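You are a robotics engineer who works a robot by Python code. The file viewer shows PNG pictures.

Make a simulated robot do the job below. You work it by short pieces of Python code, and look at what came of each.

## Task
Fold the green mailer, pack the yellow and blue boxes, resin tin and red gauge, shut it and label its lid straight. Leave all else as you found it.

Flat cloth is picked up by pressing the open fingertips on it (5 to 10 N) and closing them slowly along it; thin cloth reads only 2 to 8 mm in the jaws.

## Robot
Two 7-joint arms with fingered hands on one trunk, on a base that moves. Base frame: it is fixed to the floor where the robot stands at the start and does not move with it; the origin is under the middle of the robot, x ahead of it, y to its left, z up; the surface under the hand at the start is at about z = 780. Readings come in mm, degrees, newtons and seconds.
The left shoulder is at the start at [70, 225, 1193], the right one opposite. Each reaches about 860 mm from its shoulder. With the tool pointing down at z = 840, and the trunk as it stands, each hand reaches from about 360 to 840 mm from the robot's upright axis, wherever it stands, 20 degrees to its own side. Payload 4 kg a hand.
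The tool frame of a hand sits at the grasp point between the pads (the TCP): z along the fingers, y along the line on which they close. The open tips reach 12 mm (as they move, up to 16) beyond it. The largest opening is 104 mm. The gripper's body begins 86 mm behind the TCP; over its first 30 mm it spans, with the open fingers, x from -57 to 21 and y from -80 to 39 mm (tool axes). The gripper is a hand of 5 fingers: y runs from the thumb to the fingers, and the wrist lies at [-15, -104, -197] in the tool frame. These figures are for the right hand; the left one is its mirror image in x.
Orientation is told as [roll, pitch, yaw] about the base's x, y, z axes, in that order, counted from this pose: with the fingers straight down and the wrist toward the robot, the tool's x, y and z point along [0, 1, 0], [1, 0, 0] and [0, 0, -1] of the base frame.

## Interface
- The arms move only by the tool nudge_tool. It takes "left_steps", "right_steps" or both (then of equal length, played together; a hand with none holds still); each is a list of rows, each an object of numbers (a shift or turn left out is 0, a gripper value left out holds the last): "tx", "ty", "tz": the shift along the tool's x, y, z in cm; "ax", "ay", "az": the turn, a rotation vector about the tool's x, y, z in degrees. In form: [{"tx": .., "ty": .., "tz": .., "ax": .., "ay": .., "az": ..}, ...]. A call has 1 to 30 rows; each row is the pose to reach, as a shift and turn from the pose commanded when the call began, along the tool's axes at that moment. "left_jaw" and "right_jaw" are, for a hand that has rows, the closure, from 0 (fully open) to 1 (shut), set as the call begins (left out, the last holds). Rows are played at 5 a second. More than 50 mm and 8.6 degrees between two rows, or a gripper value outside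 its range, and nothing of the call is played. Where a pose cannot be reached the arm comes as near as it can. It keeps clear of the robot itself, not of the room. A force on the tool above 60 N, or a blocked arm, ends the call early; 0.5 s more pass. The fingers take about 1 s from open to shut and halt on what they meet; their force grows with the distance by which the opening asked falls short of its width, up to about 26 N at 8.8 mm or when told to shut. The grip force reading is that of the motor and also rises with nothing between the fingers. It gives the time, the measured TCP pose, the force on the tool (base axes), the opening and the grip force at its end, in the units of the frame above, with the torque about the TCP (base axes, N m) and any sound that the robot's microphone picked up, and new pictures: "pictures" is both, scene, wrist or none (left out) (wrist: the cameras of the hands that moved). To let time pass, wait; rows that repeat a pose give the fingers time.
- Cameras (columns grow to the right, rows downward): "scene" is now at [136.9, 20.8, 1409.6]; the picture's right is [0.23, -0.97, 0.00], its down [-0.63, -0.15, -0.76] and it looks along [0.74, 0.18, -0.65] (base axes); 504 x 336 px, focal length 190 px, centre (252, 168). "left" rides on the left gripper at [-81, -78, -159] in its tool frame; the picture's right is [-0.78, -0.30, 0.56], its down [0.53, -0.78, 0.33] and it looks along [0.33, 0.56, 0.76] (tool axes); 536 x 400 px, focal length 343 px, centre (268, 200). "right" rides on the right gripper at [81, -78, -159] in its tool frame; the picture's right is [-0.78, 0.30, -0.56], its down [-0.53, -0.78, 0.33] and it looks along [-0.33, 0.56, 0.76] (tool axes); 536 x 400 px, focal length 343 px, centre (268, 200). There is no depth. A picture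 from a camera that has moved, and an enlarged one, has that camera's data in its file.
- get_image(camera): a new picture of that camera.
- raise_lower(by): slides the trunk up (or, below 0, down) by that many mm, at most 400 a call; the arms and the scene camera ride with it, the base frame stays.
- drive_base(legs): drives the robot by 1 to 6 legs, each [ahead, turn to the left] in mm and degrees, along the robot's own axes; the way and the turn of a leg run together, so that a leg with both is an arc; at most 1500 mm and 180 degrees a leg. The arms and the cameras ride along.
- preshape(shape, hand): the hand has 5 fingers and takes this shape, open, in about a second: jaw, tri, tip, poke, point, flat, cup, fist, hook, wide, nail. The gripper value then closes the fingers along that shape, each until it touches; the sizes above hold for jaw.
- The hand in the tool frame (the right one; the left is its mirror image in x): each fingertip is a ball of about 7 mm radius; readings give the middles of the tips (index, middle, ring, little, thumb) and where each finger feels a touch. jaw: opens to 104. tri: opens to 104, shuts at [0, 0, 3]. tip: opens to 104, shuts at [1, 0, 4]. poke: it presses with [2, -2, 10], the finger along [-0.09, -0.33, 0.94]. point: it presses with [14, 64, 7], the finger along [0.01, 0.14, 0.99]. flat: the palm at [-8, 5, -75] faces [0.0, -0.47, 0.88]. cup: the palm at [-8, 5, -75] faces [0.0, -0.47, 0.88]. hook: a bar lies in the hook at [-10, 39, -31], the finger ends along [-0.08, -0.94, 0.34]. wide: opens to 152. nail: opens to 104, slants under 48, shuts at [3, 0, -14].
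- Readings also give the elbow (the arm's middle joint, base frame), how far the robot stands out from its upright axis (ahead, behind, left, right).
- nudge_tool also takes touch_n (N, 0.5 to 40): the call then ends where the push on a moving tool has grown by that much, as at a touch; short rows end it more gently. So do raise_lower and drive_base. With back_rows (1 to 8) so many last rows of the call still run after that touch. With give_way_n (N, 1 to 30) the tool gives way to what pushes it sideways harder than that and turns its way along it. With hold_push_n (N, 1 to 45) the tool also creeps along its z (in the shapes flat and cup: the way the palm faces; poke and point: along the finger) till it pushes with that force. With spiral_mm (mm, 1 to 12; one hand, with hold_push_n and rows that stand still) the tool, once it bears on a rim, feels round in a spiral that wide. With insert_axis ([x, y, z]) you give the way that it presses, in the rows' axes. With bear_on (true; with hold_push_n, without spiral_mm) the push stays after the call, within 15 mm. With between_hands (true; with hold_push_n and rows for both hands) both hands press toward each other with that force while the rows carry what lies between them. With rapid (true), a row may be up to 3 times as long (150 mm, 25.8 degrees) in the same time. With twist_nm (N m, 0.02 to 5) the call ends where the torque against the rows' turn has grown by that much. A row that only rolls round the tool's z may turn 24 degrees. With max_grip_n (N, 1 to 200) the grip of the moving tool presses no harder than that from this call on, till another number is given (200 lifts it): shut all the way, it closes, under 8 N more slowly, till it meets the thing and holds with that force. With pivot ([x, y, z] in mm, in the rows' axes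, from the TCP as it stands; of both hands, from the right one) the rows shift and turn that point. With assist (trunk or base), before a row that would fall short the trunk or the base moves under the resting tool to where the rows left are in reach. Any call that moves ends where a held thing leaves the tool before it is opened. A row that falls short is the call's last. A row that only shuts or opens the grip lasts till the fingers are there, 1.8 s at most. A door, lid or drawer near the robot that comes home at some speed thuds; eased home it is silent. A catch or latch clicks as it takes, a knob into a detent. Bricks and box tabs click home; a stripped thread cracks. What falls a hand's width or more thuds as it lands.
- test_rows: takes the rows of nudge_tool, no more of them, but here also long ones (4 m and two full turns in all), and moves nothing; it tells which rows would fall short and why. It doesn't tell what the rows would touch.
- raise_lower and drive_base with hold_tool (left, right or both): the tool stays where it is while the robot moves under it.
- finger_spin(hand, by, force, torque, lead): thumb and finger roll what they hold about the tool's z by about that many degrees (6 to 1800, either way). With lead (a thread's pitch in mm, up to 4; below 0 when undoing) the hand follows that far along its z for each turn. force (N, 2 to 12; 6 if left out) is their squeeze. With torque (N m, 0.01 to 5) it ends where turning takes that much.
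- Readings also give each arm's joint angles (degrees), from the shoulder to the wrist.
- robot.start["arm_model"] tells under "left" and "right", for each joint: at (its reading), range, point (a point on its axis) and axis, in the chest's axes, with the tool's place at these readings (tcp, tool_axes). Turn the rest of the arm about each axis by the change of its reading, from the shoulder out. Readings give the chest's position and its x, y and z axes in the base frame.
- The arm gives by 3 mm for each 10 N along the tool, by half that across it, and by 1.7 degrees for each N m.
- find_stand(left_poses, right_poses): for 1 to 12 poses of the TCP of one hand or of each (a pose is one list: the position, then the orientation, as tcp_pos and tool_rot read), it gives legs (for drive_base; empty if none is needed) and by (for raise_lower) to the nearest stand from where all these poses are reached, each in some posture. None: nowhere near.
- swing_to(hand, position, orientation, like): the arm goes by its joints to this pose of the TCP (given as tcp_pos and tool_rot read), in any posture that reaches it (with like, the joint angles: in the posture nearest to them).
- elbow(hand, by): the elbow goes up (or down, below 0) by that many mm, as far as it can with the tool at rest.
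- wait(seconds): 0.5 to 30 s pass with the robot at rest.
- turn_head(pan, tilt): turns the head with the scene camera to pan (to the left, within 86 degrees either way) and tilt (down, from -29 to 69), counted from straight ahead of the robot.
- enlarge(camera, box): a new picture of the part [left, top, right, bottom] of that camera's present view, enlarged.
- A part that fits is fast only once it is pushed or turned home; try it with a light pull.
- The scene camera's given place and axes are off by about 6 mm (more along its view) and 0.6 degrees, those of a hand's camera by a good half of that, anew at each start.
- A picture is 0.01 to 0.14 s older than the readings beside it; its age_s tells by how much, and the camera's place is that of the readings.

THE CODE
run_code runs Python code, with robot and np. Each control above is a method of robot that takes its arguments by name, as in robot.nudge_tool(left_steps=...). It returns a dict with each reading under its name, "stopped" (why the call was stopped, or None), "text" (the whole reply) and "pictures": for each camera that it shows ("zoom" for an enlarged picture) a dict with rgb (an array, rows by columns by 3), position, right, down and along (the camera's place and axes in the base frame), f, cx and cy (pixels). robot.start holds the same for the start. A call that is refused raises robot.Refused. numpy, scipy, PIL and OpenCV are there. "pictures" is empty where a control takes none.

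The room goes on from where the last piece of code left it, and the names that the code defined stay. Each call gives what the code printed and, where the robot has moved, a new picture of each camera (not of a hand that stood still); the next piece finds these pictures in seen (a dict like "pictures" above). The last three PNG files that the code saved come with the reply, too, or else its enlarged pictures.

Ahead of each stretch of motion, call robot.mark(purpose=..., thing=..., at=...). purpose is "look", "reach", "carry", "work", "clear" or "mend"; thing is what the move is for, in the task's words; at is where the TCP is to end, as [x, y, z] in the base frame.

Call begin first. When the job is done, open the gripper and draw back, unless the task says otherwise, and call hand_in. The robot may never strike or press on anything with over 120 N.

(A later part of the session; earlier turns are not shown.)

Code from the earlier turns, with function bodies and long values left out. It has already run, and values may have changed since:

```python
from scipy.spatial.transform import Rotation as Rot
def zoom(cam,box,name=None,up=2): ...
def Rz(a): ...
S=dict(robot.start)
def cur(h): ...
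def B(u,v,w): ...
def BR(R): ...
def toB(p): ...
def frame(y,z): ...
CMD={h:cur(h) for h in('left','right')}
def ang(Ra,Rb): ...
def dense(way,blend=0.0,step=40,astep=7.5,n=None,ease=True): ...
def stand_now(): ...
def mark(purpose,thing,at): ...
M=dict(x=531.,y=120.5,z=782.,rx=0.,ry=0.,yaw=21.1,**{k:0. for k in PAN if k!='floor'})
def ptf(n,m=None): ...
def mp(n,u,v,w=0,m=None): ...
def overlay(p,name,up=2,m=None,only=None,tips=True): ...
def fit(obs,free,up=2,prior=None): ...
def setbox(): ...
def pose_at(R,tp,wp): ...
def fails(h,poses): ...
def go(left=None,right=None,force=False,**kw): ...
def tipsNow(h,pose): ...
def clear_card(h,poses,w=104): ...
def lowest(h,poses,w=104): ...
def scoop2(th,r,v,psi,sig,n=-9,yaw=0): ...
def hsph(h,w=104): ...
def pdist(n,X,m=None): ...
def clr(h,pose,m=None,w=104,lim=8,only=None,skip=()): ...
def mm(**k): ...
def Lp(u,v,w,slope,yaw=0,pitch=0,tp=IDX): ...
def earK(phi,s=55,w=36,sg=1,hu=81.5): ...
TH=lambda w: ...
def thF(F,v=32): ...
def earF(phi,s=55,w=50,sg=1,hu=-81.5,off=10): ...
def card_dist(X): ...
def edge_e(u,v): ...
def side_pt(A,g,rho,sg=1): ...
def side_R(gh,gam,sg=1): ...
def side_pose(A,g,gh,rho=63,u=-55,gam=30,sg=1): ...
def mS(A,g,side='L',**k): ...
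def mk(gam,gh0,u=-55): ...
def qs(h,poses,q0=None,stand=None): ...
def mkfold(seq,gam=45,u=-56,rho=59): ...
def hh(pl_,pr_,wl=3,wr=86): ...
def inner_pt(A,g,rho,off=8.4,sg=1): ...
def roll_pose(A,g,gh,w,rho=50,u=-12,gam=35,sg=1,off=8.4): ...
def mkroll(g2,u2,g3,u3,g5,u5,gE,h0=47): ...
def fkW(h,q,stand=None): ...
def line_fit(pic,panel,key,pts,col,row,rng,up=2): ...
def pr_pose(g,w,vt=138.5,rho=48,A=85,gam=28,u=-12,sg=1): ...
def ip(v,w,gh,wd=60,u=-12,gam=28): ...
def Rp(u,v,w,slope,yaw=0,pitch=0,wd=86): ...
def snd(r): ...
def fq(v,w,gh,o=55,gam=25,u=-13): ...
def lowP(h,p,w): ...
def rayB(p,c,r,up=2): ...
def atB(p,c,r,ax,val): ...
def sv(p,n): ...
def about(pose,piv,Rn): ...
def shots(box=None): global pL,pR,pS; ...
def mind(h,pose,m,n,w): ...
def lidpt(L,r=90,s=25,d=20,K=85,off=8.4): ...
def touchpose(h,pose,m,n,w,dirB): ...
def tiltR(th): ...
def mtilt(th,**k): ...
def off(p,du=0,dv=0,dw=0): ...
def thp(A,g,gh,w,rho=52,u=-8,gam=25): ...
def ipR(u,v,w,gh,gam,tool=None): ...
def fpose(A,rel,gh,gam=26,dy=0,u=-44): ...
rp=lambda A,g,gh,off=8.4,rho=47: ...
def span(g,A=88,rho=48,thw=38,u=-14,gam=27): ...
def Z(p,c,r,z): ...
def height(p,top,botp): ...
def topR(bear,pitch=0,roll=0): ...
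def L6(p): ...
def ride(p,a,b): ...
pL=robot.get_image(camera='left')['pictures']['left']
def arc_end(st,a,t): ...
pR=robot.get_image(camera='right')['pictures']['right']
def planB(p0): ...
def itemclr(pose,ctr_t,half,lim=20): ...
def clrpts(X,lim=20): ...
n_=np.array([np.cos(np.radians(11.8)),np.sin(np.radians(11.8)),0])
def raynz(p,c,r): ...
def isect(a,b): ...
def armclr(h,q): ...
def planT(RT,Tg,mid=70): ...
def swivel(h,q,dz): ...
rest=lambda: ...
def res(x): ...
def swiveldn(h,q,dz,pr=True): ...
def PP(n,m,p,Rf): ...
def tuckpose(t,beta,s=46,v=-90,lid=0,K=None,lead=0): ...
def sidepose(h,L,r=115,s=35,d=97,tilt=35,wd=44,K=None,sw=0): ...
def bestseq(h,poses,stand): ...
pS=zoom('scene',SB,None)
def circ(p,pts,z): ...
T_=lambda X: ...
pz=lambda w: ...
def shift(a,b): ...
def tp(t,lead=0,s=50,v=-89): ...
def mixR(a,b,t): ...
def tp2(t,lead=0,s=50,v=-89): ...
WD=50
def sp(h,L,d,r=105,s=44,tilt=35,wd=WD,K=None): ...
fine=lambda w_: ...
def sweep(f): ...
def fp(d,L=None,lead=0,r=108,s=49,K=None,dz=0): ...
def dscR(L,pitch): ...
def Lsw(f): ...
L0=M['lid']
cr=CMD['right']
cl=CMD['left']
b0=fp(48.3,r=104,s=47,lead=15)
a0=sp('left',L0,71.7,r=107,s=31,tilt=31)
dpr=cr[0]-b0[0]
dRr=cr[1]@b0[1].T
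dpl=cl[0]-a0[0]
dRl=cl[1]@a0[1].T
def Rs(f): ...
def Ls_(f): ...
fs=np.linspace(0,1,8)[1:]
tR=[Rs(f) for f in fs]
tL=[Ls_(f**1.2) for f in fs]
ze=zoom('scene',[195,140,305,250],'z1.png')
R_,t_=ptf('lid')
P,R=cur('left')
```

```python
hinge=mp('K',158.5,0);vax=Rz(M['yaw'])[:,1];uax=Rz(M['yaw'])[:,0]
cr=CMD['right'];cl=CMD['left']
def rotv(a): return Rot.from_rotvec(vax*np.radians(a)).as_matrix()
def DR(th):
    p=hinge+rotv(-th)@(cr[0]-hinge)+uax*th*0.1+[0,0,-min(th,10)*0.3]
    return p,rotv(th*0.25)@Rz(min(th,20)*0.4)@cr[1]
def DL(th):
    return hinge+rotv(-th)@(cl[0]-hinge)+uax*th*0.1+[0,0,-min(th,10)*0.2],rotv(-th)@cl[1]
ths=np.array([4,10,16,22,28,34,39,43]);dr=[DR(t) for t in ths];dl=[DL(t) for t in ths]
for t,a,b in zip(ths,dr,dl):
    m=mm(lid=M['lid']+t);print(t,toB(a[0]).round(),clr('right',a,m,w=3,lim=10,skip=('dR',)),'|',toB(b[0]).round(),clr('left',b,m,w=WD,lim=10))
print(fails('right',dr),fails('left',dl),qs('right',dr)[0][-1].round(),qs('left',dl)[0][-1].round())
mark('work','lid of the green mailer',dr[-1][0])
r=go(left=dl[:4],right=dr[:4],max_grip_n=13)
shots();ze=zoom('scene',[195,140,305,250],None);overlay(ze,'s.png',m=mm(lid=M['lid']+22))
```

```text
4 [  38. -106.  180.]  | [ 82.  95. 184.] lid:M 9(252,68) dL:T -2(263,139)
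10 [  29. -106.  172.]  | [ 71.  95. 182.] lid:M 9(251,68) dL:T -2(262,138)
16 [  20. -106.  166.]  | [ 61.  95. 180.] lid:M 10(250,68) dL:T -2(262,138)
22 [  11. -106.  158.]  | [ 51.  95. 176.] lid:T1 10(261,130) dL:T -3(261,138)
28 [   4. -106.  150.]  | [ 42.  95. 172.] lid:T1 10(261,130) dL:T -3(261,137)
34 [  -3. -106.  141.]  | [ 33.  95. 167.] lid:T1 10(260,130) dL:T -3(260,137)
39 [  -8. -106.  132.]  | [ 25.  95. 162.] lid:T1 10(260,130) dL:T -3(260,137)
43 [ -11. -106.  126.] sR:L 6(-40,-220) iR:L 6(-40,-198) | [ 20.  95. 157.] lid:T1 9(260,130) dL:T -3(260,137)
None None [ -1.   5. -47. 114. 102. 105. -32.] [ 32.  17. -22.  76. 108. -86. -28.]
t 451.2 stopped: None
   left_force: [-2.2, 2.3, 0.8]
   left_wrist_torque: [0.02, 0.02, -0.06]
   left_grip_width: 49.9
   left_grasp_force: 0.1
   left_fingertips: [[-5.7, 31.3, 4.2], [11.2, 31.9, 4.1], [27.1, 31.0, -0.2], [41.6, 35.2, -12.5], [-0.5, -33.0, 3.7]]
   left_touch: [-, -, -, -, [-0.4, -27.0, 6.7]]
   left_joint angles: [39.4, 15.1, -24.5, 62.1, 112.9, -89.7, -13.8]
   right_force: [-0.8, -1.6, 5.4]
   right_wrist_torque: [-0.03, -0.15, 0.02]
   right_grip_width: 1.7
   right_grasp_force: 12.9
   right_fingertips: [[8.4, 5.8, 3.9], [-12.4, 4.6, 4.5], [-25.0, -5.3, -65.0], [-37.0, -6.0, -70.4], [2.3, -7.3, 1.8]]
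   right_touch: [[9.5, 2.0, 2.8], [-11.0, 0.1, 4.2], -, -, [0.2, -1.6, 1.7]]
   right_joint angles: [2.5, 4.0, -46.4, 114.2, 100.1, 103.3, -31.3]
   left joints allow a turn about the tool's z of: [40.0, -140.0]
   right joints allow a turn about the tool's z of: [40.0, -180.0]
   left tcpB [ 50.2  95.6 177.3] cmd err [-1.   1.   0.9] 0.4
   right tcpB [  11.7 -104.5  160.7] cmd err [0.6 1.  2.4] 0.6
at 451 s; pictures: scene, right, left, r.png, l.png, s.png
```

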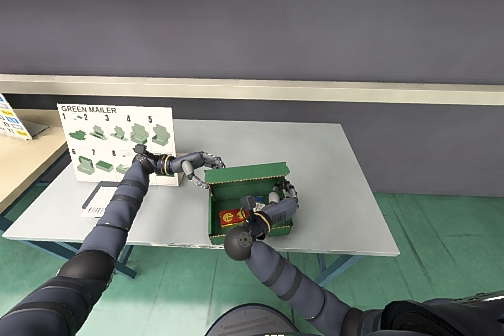

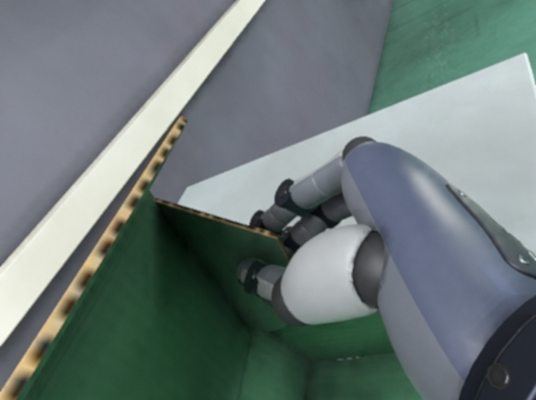

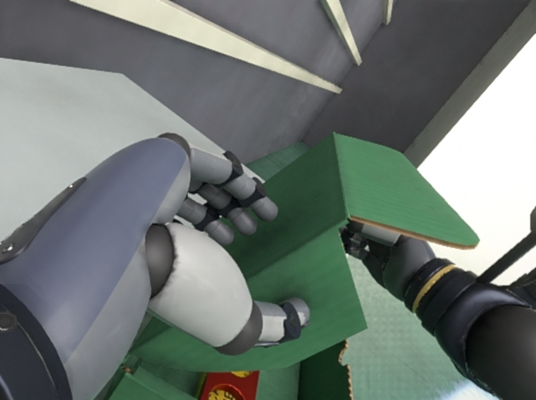

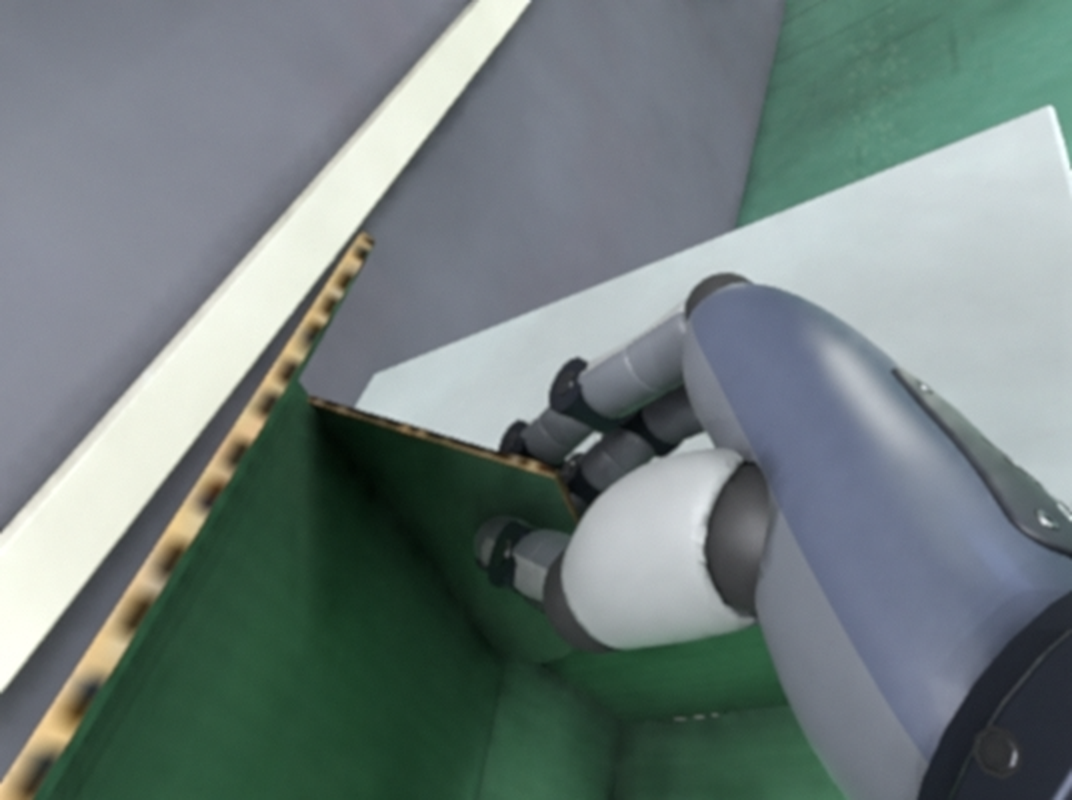

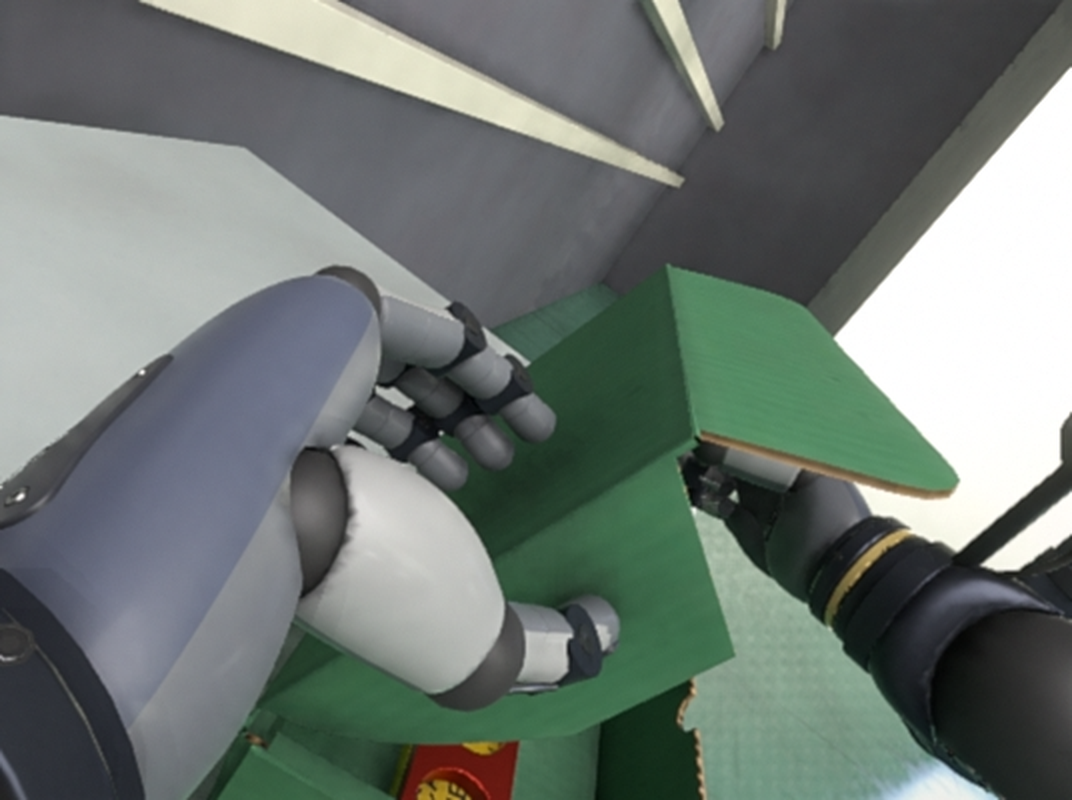

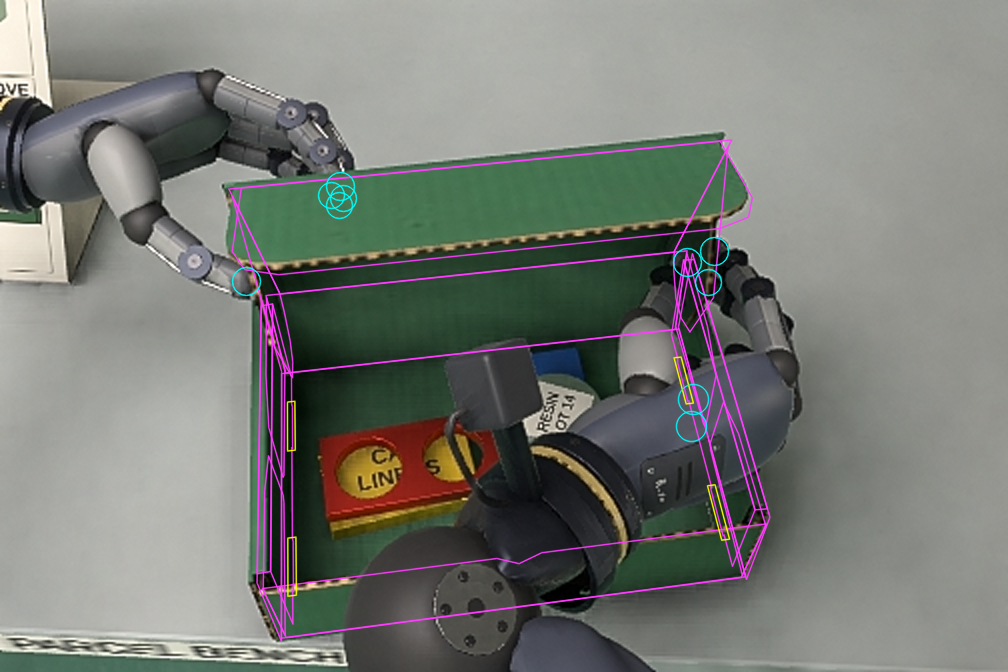

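```python
r=go(left=dl[4:],right=dr[4:])
shots();ze=zoom('scene',[195,140,305,250],None);overlay(ze,'s.png',m=mm(lid=M['lid']+42))
```

```text
t 452.7 stopped: None
   left_force: [-1.5, 2.2, -1.4]
   left_wrist_torque: [0.02, -0.02, -0.02]
   left_grip_width: 49.8
   left_grasp_force: 0.0
   left_fingertips: [[-5.7, 31.3, 4.2], [11.2, 31.9, 4.1], [27.1, 31.0, -0.2], [41.6, 35.2, -12.5], [0.6, -33.2, 3.2]]
   left_touch: [-, -, -, -, [0.4, -27.2, 6.1]]
   left_joint angles: [31.7, 18.0, -22.2, 76.1, 108.6, -85.7, -28.2]
   right_force: [-0.8, -2.7, 5.3]
   right_wrist_torque: [0.05, -0.13, 0.03]
   right_grip_width: 0.3
   right_grasp_force: 12.7
   right_fingertips: [[7.9, 7.0, 4.1], [-12.4, 4.6, 4.5], [-25.0, -5.3, -65.0], [-37.0, -6.0, -70.4], [1.5, -7.1, 2.7]]
   right_touch: [[9.1, 1.8, 2.9], [-11.1, -0.5, 3.3], -, -, [-0.3, -2.2, 2.8]]
   right_joint angles: [-1.3, 4.7, -47.3, 114.1, 101.5, 105.0, -31.1]
   left joints allow a turn about the tool's z of: [50.0, -190.0]
   right joints allow a turn about the tool's z of: [40.0, -180.0]
   left tcpB [ 19.6  97.3 158.2] cmd err [-0.6  2.7  1.3] 0.1
   right tcpB [ -10.5 -104.4  126.1] cmd err [0.8 1.1 0.6] 0.5
at 453 s; pictures: scene, right, left, r.png, l.png, s.png
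```

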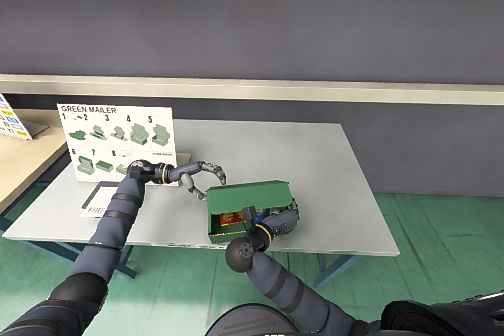

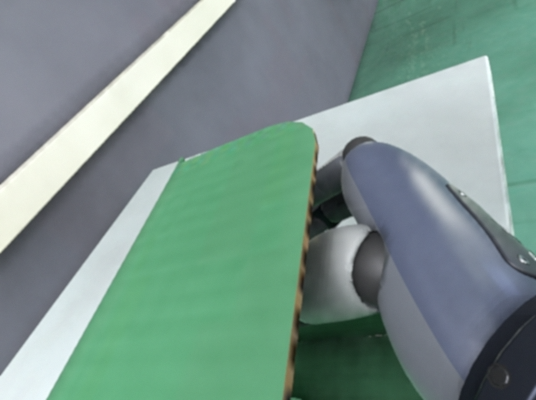

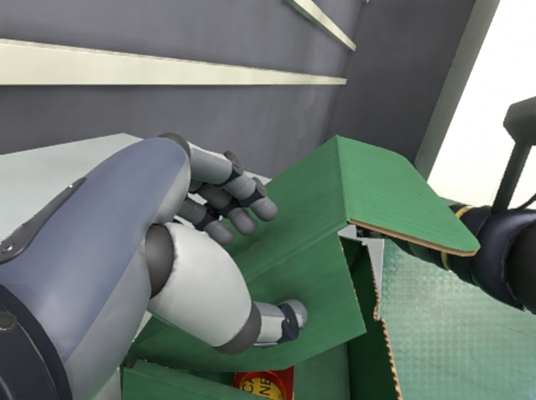

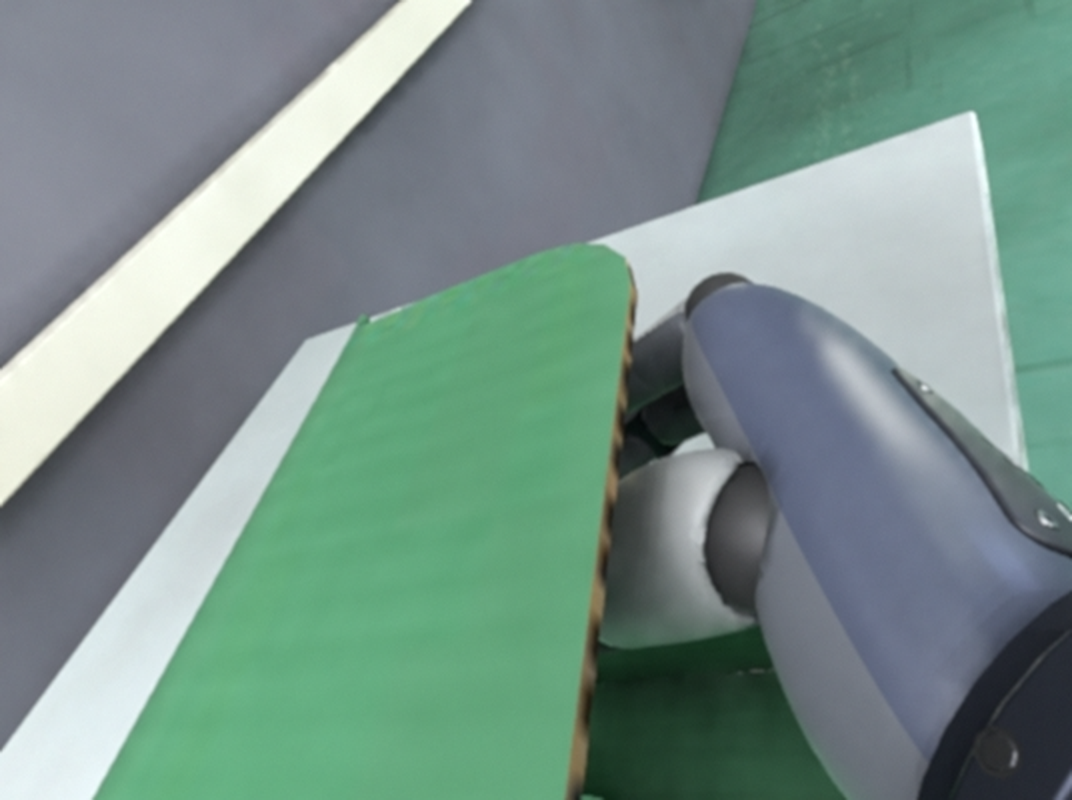

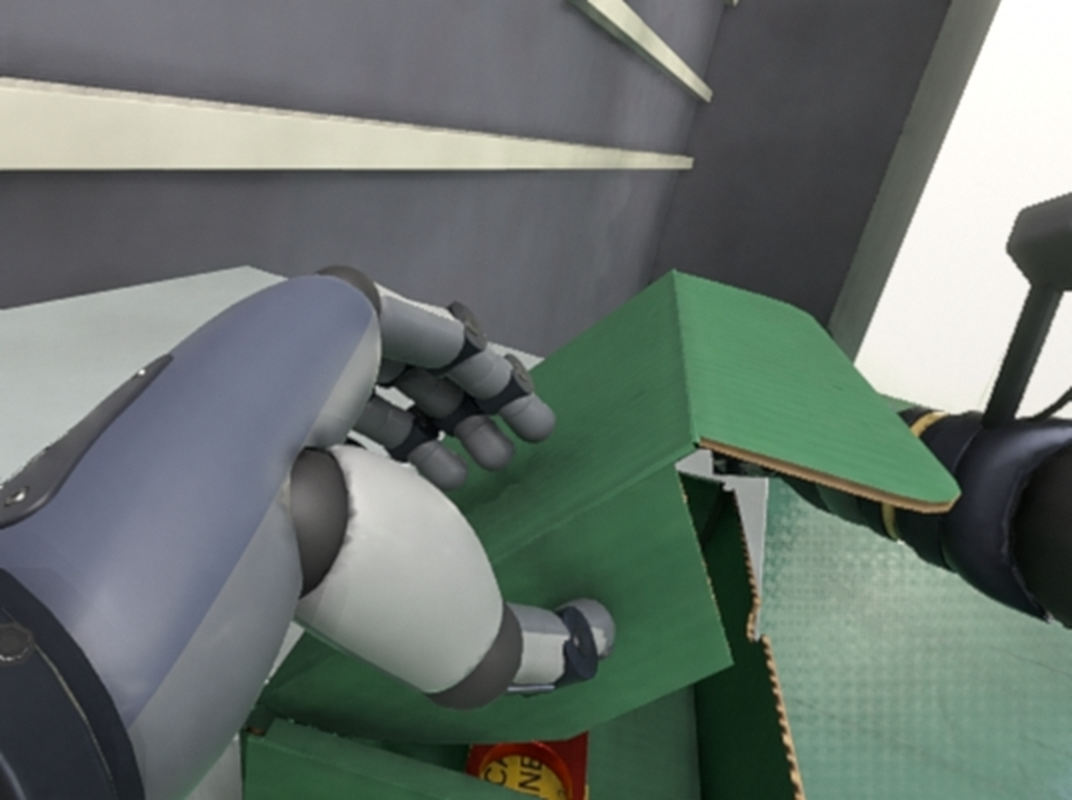

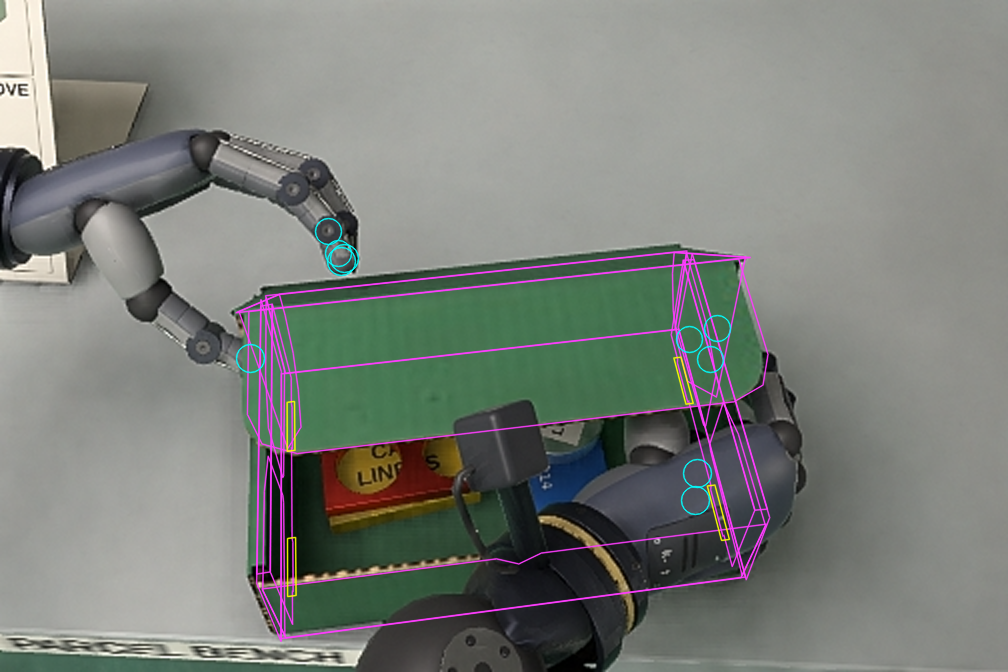

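```python
M.update(lid=40,K=89)
pLr=robot.get_image(camera='left')['pictures']['left']
fit([(ze,'F',(-158.5,123.5,0),250,583),(ze,'floor',(-81.5,123.5,-1.4),272,636),(ze,'lid',(318,115.5,-1.4),236,311),(ze,'lid',(318,-115.5,-1.4),744,257),(ze,'K',(158.5,-123.5,-1.4),683,246),(ze,'K',(158.5,123.5,-1.4),260,289),
     (ze,'tuck',(388,90,0),293,455),(ze,'tuck',(388,-90,0),730,402),
     (pL,'dL',(287.5,183,0),733,664),(pL,'dL',(310,115.5,0),678,463),(pL,'lid',(318,-115.5,-1.4),674,270),(pL,'lid',(318,115.5,0),697,447),(pL,'tuck',(388,90,0),957,497),(pL,'F',(-158.5,11,0),765,638),
     (pR,'lid',(318,-115.5,-1.4),365,317)],['x','y','yaw','K','lid','tuck','dL','F'],prior={'K':0.2,'F':0.3})
setbox();eps=lambda m=None:180-(m or M)['K']-(m or M)['lid']
print('eps',eps())
R_,t_=ptf('lid');P,R=cur('left');print([((P+R@np.array(t)-t_)@R_).round(1) for t in S['left_fingertips']])
R_,t_=ptf('dR');P,R=cur('right');print([((P+R@np.array(S['right_fingertips'][k])-t_)@R_).round(1) for k in(0,1,4)])
def padpose(h,n,m,uf,vv,tilt,sw,wd,gap=0,xf=0):
    "finger pads on the outer face of panel n at flat (uf,vv); hand from its own side; sw>0 swings the wrist toward the panel's hinge"
    sg=1 if h=='left' else -1;a=np.radians(tilt)
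    Rf=frame([0,-sg*np.sin(a),-np.cos(a)],[0,-sg*np.cos(a),np.sin(a)])
    Rf=Rot.from_rotvec(np.array([0,0,1.])*sg*np.radians(sw)).as_matrix()@Rf
    return pose_at(ptf(n,m)[0]@Rf,[xf,wd/2+7,4],mp(n,uf,vv,-8.4-gap,m))
def mE(e,t,**k): return mm(lid=180-M['K']-e,tuck=t,dL=89,dR=89,**k)
st=stand_now()
for sw in (20,35):
  for tilt in (35,):
    seq=[(40,54),(38,65),(35,78),(32,92),(29,105),(25,106),(20,104)]
    ps=[padpose('right','tuck',mE(e,t),318+45,-80,tilt,sw,104,xf=9) for e,t in seq]
    b=bestseq('right',ps,st);print(sw,tilt)
    for sc,o in b[:1]: print('  ',round(sc),o[0].round(),o[3].round(),o[-1].round())
    for (e,t),p in zip(seq,ps): print('   ',e,t,toB(p[0]).round(),toB(p[0]+p[1]@[81,-78,-159]).round(),clr('right',p,mE(e,t),w=104,lim=12))
```

```text
{'x': 505.1, 'y': 137.2, 'yaw': 22.0, 'K': 83.1, 'lid': 46.9, 'tuck': 53.5, 'dL': 103.9, 'F': 88.7} res mm [2.9 4.5 2.2 0.4 1.4 2.7 1.1 2.6 0.6 2.3 2.3 2.1 2.  2.1 2.1]
eps 49.93297000964681
[array([270.9,  69.2, -15.3]), array([254. ,  69.1, -15.6]), array([238.1,  72.8, -18. ]), array([223.5,  78.2, -29.7]), array([265.6, 117.4,  27.7])]
[array([ 261.4, -152. ,   -7.5]), array([ 250.4, -169.2,   -8.8]), array([ 257.1, -159.7,    5.3])]
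20 35
   38 [ 62.  61. -93.  89. -10.  75.  49.] [ 58.  68. -87. 101. -23.  59.  14.] [ 51.  71. -84. 106. -26.  48. -11.]
    40 54 [ -47. -112.  138.] [ -69. -304.  160.] lid:R 6(332,-70) tuck:M -0(344,-73)
    38 65 [ -40. -112.  131.] [ -67. -304.  148.] lid:R 6(331,-70) tuck:M 0(344,-73)
    35 78 [ -33. -112.  125.] [ -63. -304.  134.] lid:R 6(330,-70) tuck:M -0(344,-73)
    32 92 [ -25. -112.  123.] [ -57. -304.  122.] lid:R 6(328,-70) tuck:M -0(344,-73)
    29 105 [ -19. -112.  123.] [ -49. -304.  113.] lid:R 6(325,-70) tuck:M -0(344,-73)
    25 106 [ -21. -112.  116.] [ -51. -304.  104.] lid:R 6(325,-70) tuck:M -0(344,-73)
    20 104 [ -25. -112.  105.] [ -54. -304.   91.] F:I1 8(-174,-87) lid:R 6(326,-70) tuck:M -0(344,-73)
35 35
   27 [ 68.  51. -95.  80. -16.  88.  54.] [ 69.  64. -91. 102. -37.  63.  30.] [ 64.  71. -91. 114. -49.  45.  16.]
    40 54 [ -39. -105.  140.] [ -13. -295.  174.] lid:R 8(334,-61) tuck:M -0(346,-68) dR:T 7(246,-165) oR:T 10(-8,-220) sR:T 10(-8,-199)
    38 65 [ -34. -105.  135.] [ -16. -295.  175.] lid:R 8(333,-61) tuck:M 0(346,-68) dR:T 7(238,-150)
    35 78 [ -27. -105.  130.] [ -21. -295.  174.] lid:R 8(331,-61) tuck:M -0(346,-68) dR:T 7(232,-131)
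    32 92 [ -21. -105.  129.] [ -28. -295.  172.] lid:R 8(328,-61) tuck:M -0(346,-68) dR:T 9(231,-110)
    29 105 [ -17. -105.  130.] [ -36. -295.  169.] lid:R 8(325,-61) tuck:M -0(346,-68)
    25 106 [ -20. -105.  123.] [ -42. -295.  161.] lid:R 8(324,-61) tuck:M -0(346,-68)
    20 104 [ -24. -105.  112.] [ -48. -295.  148.] F:I 9(-171,-78) lid:R 8(325,-61) tuck:M -0(346,-68)
at 453 s; pictures: none, as the robot has not moved
```

```python
WL=84
def lidL(e,gap=0,vv=78,r=112,tilt=42,back=0):
    p=padpose('left','lid',mE(e,54),158.5+r,vv,tilt,0,WL,gap=gap,xf=-6);return p[0]+Rz(M['yaw'])[:,0]*back,p[1]
e0=eps();L1=lidL(e0,gap=-1.0)
print('L1',toB(L1[0]).round(),toB(CMD['left'][0]).round(),round(ang(L1[1],CMD['left'][1]),1),clr('left',L1,mE(e0,54),w=WL,lim=14))
print(clr('left',CMD['left'],mE(e0,54),w=WL,lim=14),clr('left',lidL(40),mE(40,54),w=WL,lim=14))
cr=CMD['right'];A=off(cr,0,-8,1.5);A2=(A[0]-A[1][:,2]*62+[0,0,2],A[1])
def tkR(e,t,gap=0,s=45,vv=-80,tilt=35,sw=22): return padpose('right','tuck',mE(e,t),318+s,vv,tilt,sw,104,gap=gap,xf=9)
Tpre=tkR(40,54,gap=14)
W2=(B(-85,-205,150),mixR(A[1],Tpre[1],0.4));W3=(Tpre[0]+BR(np.eye(3))@[-8,-62,22],mixR(A[1],Tpre[1],0.85))
w_a=[A,A2];w_b=[A2,W2,W3,Tpre]
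ca=dense(w_a,step=25);cb=dense(w_b,blend=0.7,step=45,astep=7.6)
for p in ca: print(toB(p[0]).round(),clr('right',p,mE(e0,54),w=34,lim=10))
o,w=qs('right',ca+cb)
es=np.interp(np.arange(len(cb)),[0,len(cb)*0.45,len(cb)*0.85],[e0,e0,40])
for p,q,e in zip(cb,o[len(ca):],es): print(round(e),toB(p[0]).round(),q.round(),clr('right',p,mE(e,54),w=104,lim=12),'|',clr('right',p,mE(e,54),w=34,lim=12))
seq=[(40,54),(38,65),(35,78),(32,92),(29,105),(25,106),(20,104)]
o2,w2=qs('right',[tkR(e,t) for e,t in seq],o[-1]);print(w,w2,o2[[0,3,-1]].round())
print(fails('right',ca+cb+[tkR(e,t) for e,t in seq]))
```

```text
L1 [  1. 114. 142.] [ 19.  92. 157.] 5.3 lid:M -1(253,78)
dL:T 3(264,153) lid:M 0(253,78)
[ -21. -114.  131.] 
[ -40. -110.  138.] dR:M 9(283,-185)
[ -59. -106.  146.] 
[ -68. -104.  150.] 
50 [ -69. -109.  150.] [ -8.   9. -54. 124.  94. 108. -34.]  | 
50 [ -71. -120.  150.] [ -9.  16. -55. 125.  94. 104. -31.]  | 
50 [ -73. -130.  150.] [-10.  23. -57. 126.  93. 100. -28.]  | 
50 [ -74. -141.  150.] [-11.  30. -57. 126.  91.  97. -24.]  | 
50 [ -76. -151.  150.] [-12.  37. -58. 126.  90.  94. -19.]  | 
50 [ -78. -162.  150.] [-12.  44. -59. 125.  87.  91. -14.]  | 
50 [ -80. -172.  150.] [-12.  50. -59. 123.  84.  89.  -9.]  | 
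50 [ -81. -183.  150.] [-12.  56. -60. 121.  80.  88.  -3.]  | 
50 [ -83. -193.  150.] [-11.  61. -60. 118.  76.  87.   2.]  | 
50 [ -84. -202.  150.] [-10.  65. -60. 115.  72.  86.   7.]  | 
50 [ -83. -202.  152.] [ -8.  68. -61. 113.  67.  84.  10.]  | 
50 [ -80. -199.  154.] [ -6.  69. -61. 110.  62.  82.  13.]  | 
49 [ -78. -196.  156.] [ -3.  71. -61. 108.  56.  80.  17.]  | 
48 [ -75. -193.  158.] [ -0.  72. -61. 105.  50.  79.  20.]  | 
47 [ -72. -191.  161.] [  3.  73. -61. 103.  44.  77.  24.]  | 
46 [ -70. -188.  163.] [  7.  74. -60. 101.  38.  76.  28.]  | 
45 [ -67. -185.  165.] [ 10.  74. -60.  99.  31.  75.  33.]  | 
44 [ -65. -182.  167.] [ 15.  74. -60.  97.  24.  75.  37.]  | 
43 [ -62. -179.  169.] [ 19.  73. -60.  95.  17.  75.  42.]  | 
42 [ -59. -176.  172.] [ 24.  72. -60.  94.   9.  76.  46.]  | 
41 [ -57. -169.  172.] [ 28.  71. -60.  93.   2.  77.  51.]  | 
40 [ -55. -154.  167.] [ 33.  68. -61.  92.  -6.  78.  54.]  | 
40 [ -52. -137.  161.] [ 37.  65. -62.  91. -13.  78.  58.]  | lid:R -2(321,-118) tuck:M 2(333,-119) dR:R 4(321,-110)
40 [ -50. -120.  155.] [ 42.  61. -63.  91. -20.  79.  61.]  | lid:R -8(317,-98) tuck:R -8(318,-98) dR:T 6(295,-156)
40 [ -49. -111.  151.] [ 44.  59. -64.  90. -23.  79.  62.]  | lid:R1 -5(320,-93) tuck:M1 -8(334,-96) dR:T -2(292,-156)
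0.17049291998227567 0.03397715595324278 [[ 43.  58. -65.  88. -24.  80.  61.]
 [ 37.  65. -58. 101. -38.  65.  26.]
 [ 28.  69. -55. 107. -41.  52.   2.]]
Traceback (most recent call last):
  File "code298", line 19, in <module>
    print(fails('right',ca+cb+[tkR(e,t) for e,t in seq]))
          ~~~~~^^^^^^^^^^^^^^^^^^^^^^^^^^^^^^^^^^^^^^^^^
  File "code22", line 4, in fails
    t=robot.test_rows(**{h+'_steps':rows_of(h,poses)})['text']
      ~~~~~~~~~~~~~~~^^^^^^^^^^^^^^^^^^^^^^^^^^^^^^^^^
Refused: the rows must be a list of 1 to 30 entries
at 453 s; pictures: none, as the robot has not moved
```

```python
mark('work','lid of the green mailer',L1[0])
L1=lidL(e0,gap=-1.5)
r=go(left=dense([CMD['left'],L1],n=3),right=dense([CMD['right'],A],n=3),lj=1-WL/104)
shots();ze=zoom('scene',[195,140,305,250],None);overlay(ze,'s.png',m=mE(e0,54))
```

```text
t 453.8 stopped: None
   left_force: [0.4, 0.8, 0.8]
   left_wrist_torque: [0.01, -0.02, 0.05]
   left_grip_width: 84.3
   left_grasp_force: 0.2
   left_fingertips: [[-6.4, 50.1, 3.2], [10.9, 49.9, 4.2], [26.8, 49.0, -0.8], [43.7, 48.6, -14.7], [-0.1, -49.9, 3.1]]
   left_touch: [[-6.5, 44.7, 8.0], [11.0, 44.8, 8.2], -, -, -]
   left_joint angles: [24.7, 20.1, -18.0, 79.9, 111.2, -84.3, -31.7]
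   right_force: [-1.7, -0.7, 2.4]
   right_wrist_torque: [-0.07, -0.08, 0.08]
   right_grip_width: 1.8
   right_grasp_force: 13.1
   right_fingertips: [[7.6, 5.4, 3.5], [-14.1, 4.1, 4.4], [-25.0, -5.3, -65.0], [-37.0, -6.0, -70.4], [-1.9, -8.0, 1.3]]
   right_touch: [[8.2, -0.5, 1.5], [-14.1, 0.5, 2.5], -, -, [-2.0, -2.9, 3.2]]
   right_joint angles: [-1.6, 5.7, -46.6, 115.4, 102.2, 104.5, -31.6]
   left joints allow a turn about the tool's z of: [60.0, -210.0]
   right joints allow a turn about the tool's z of: [50.0, -180.0]
   left tcpB [  0.  115.6 142.5] cmd err [-0.7  1.9  0.8] 0.2
   right tcpB [ -11.6 -114.8  127.2] cmd err [-0.6  1.2  0.2] 0.2
at 454 s; pictures: scene, right, left, r.png, l.png, s.png
```

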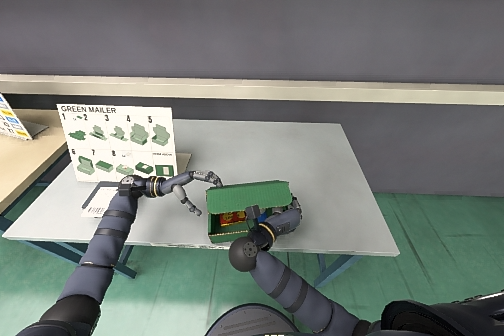

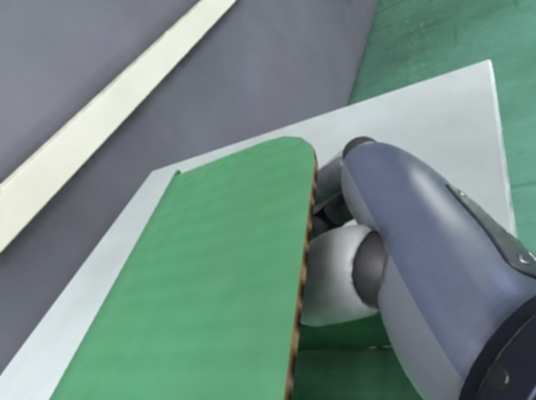

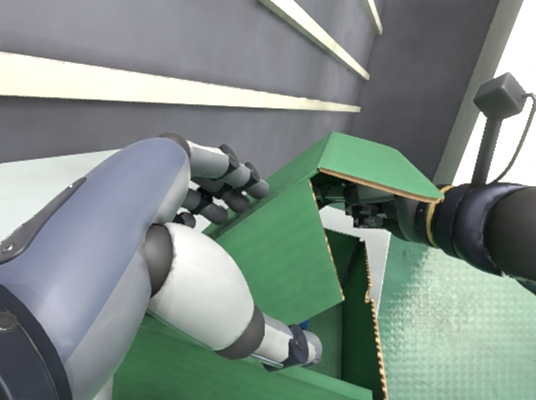

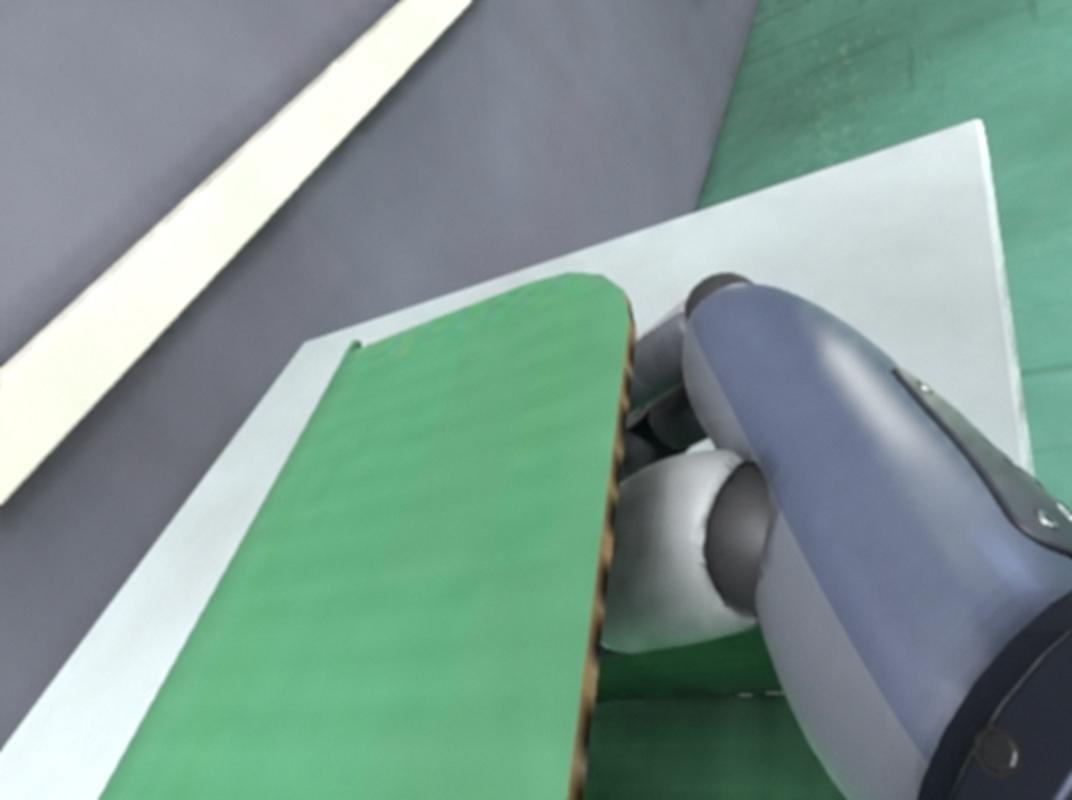

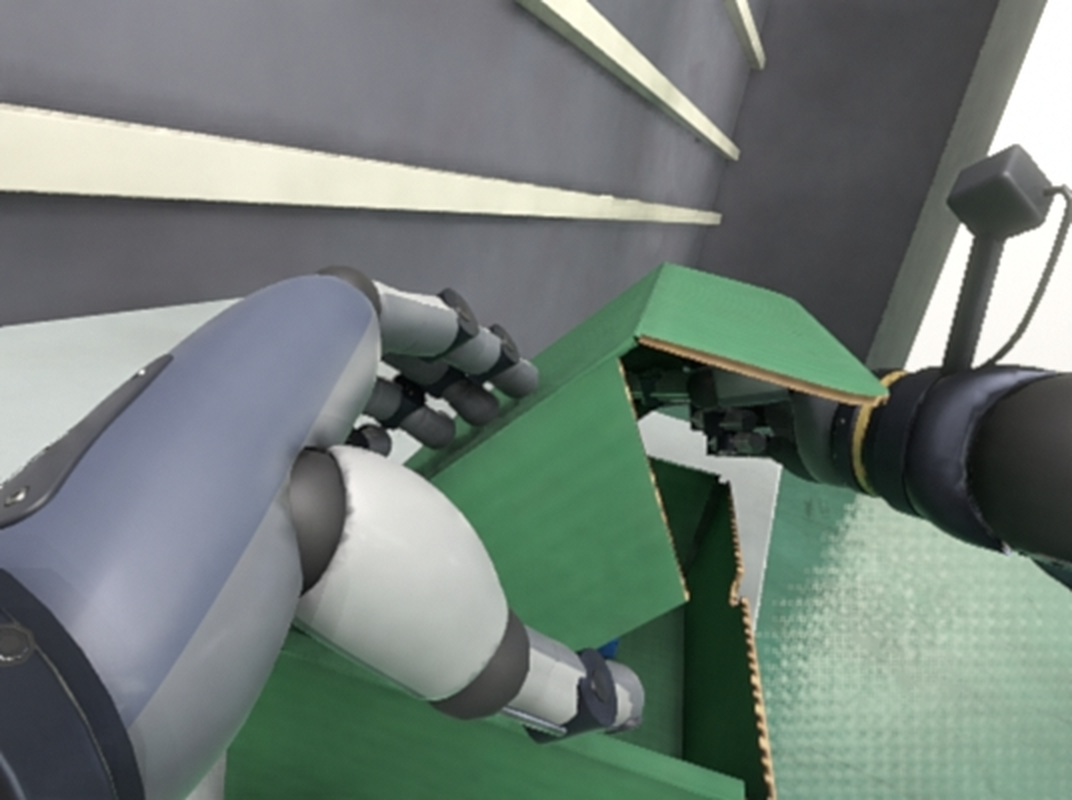

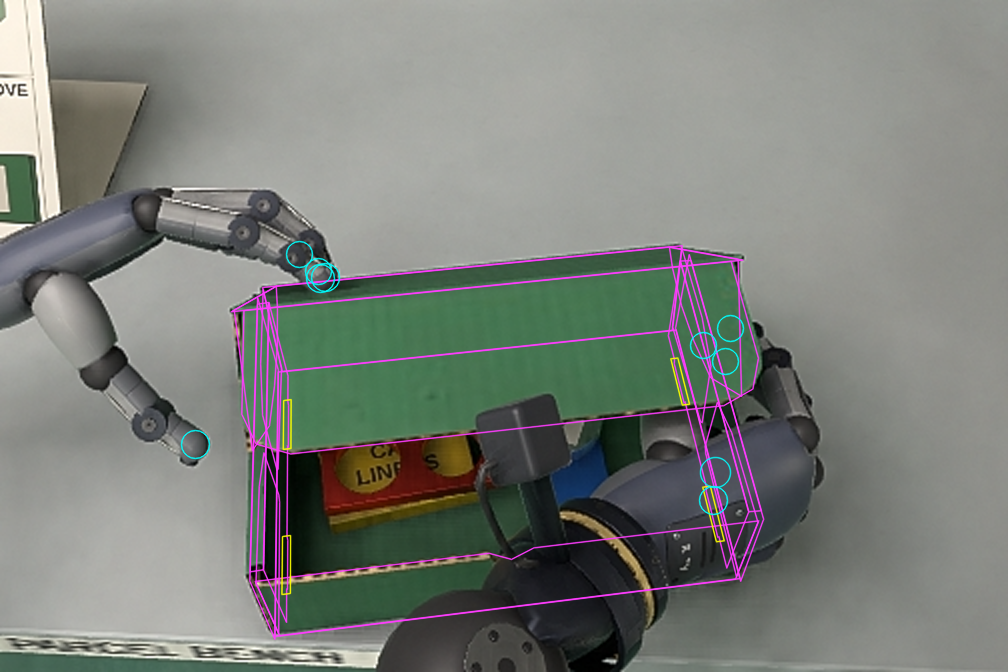

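```python
mark('clear','right dust flap of the green mailer',A2[0])
r=go(right=[A],rj=1-40/104,quiet=True);print(S['right_grip_width'],S['left_force'],S['right_force'])
r=go(right=dense([A,A2],n=3),rj=1-44/104)
print(S['left_force'],S.get('left_touch'))
shots();ze=zoom('scene',[195,140,305,250],None);overlay(ze,'s.png',m=mE(e0,54))
```

```text
41.0 [0.5, -0.1, 1.4] [0.0, 0.3, -0.5]
t 456.7 stopped: None
   right_force: [0.1, 0.4, 0.6]
   right_wrist_torque: [-0.02, 0.04, -0.01]
   right_grip_width: 44.4
   right_grasp_force: 0.1
   right_fingertips: [[10.0, 28.9, 4.9], [-9.6, 28.6, 3.7], [-24.9, -7.2, -55.3], [-37.0, -7.8, -62.1], [-0.7, -30.6, 2.9]]
   right_joint angles: [-9.7, 3.2, -51.0, 122.6, 92.3, 105.8, -35.5]
   right joints allow a turn about the tool's z of: [40.0, -160.0]
   right tcpB [ -68.4 -104.   149.2] cmd err [-0.2 -0.1 -0.4] 0.4
[0.9, -0.8, 1.5] [[-5.3, 43.7, 8.7], [11.1, 44.0, 8.3], None, None, None]
at 457 s; pictures: scene, right, r.png, l.png, s.png
```

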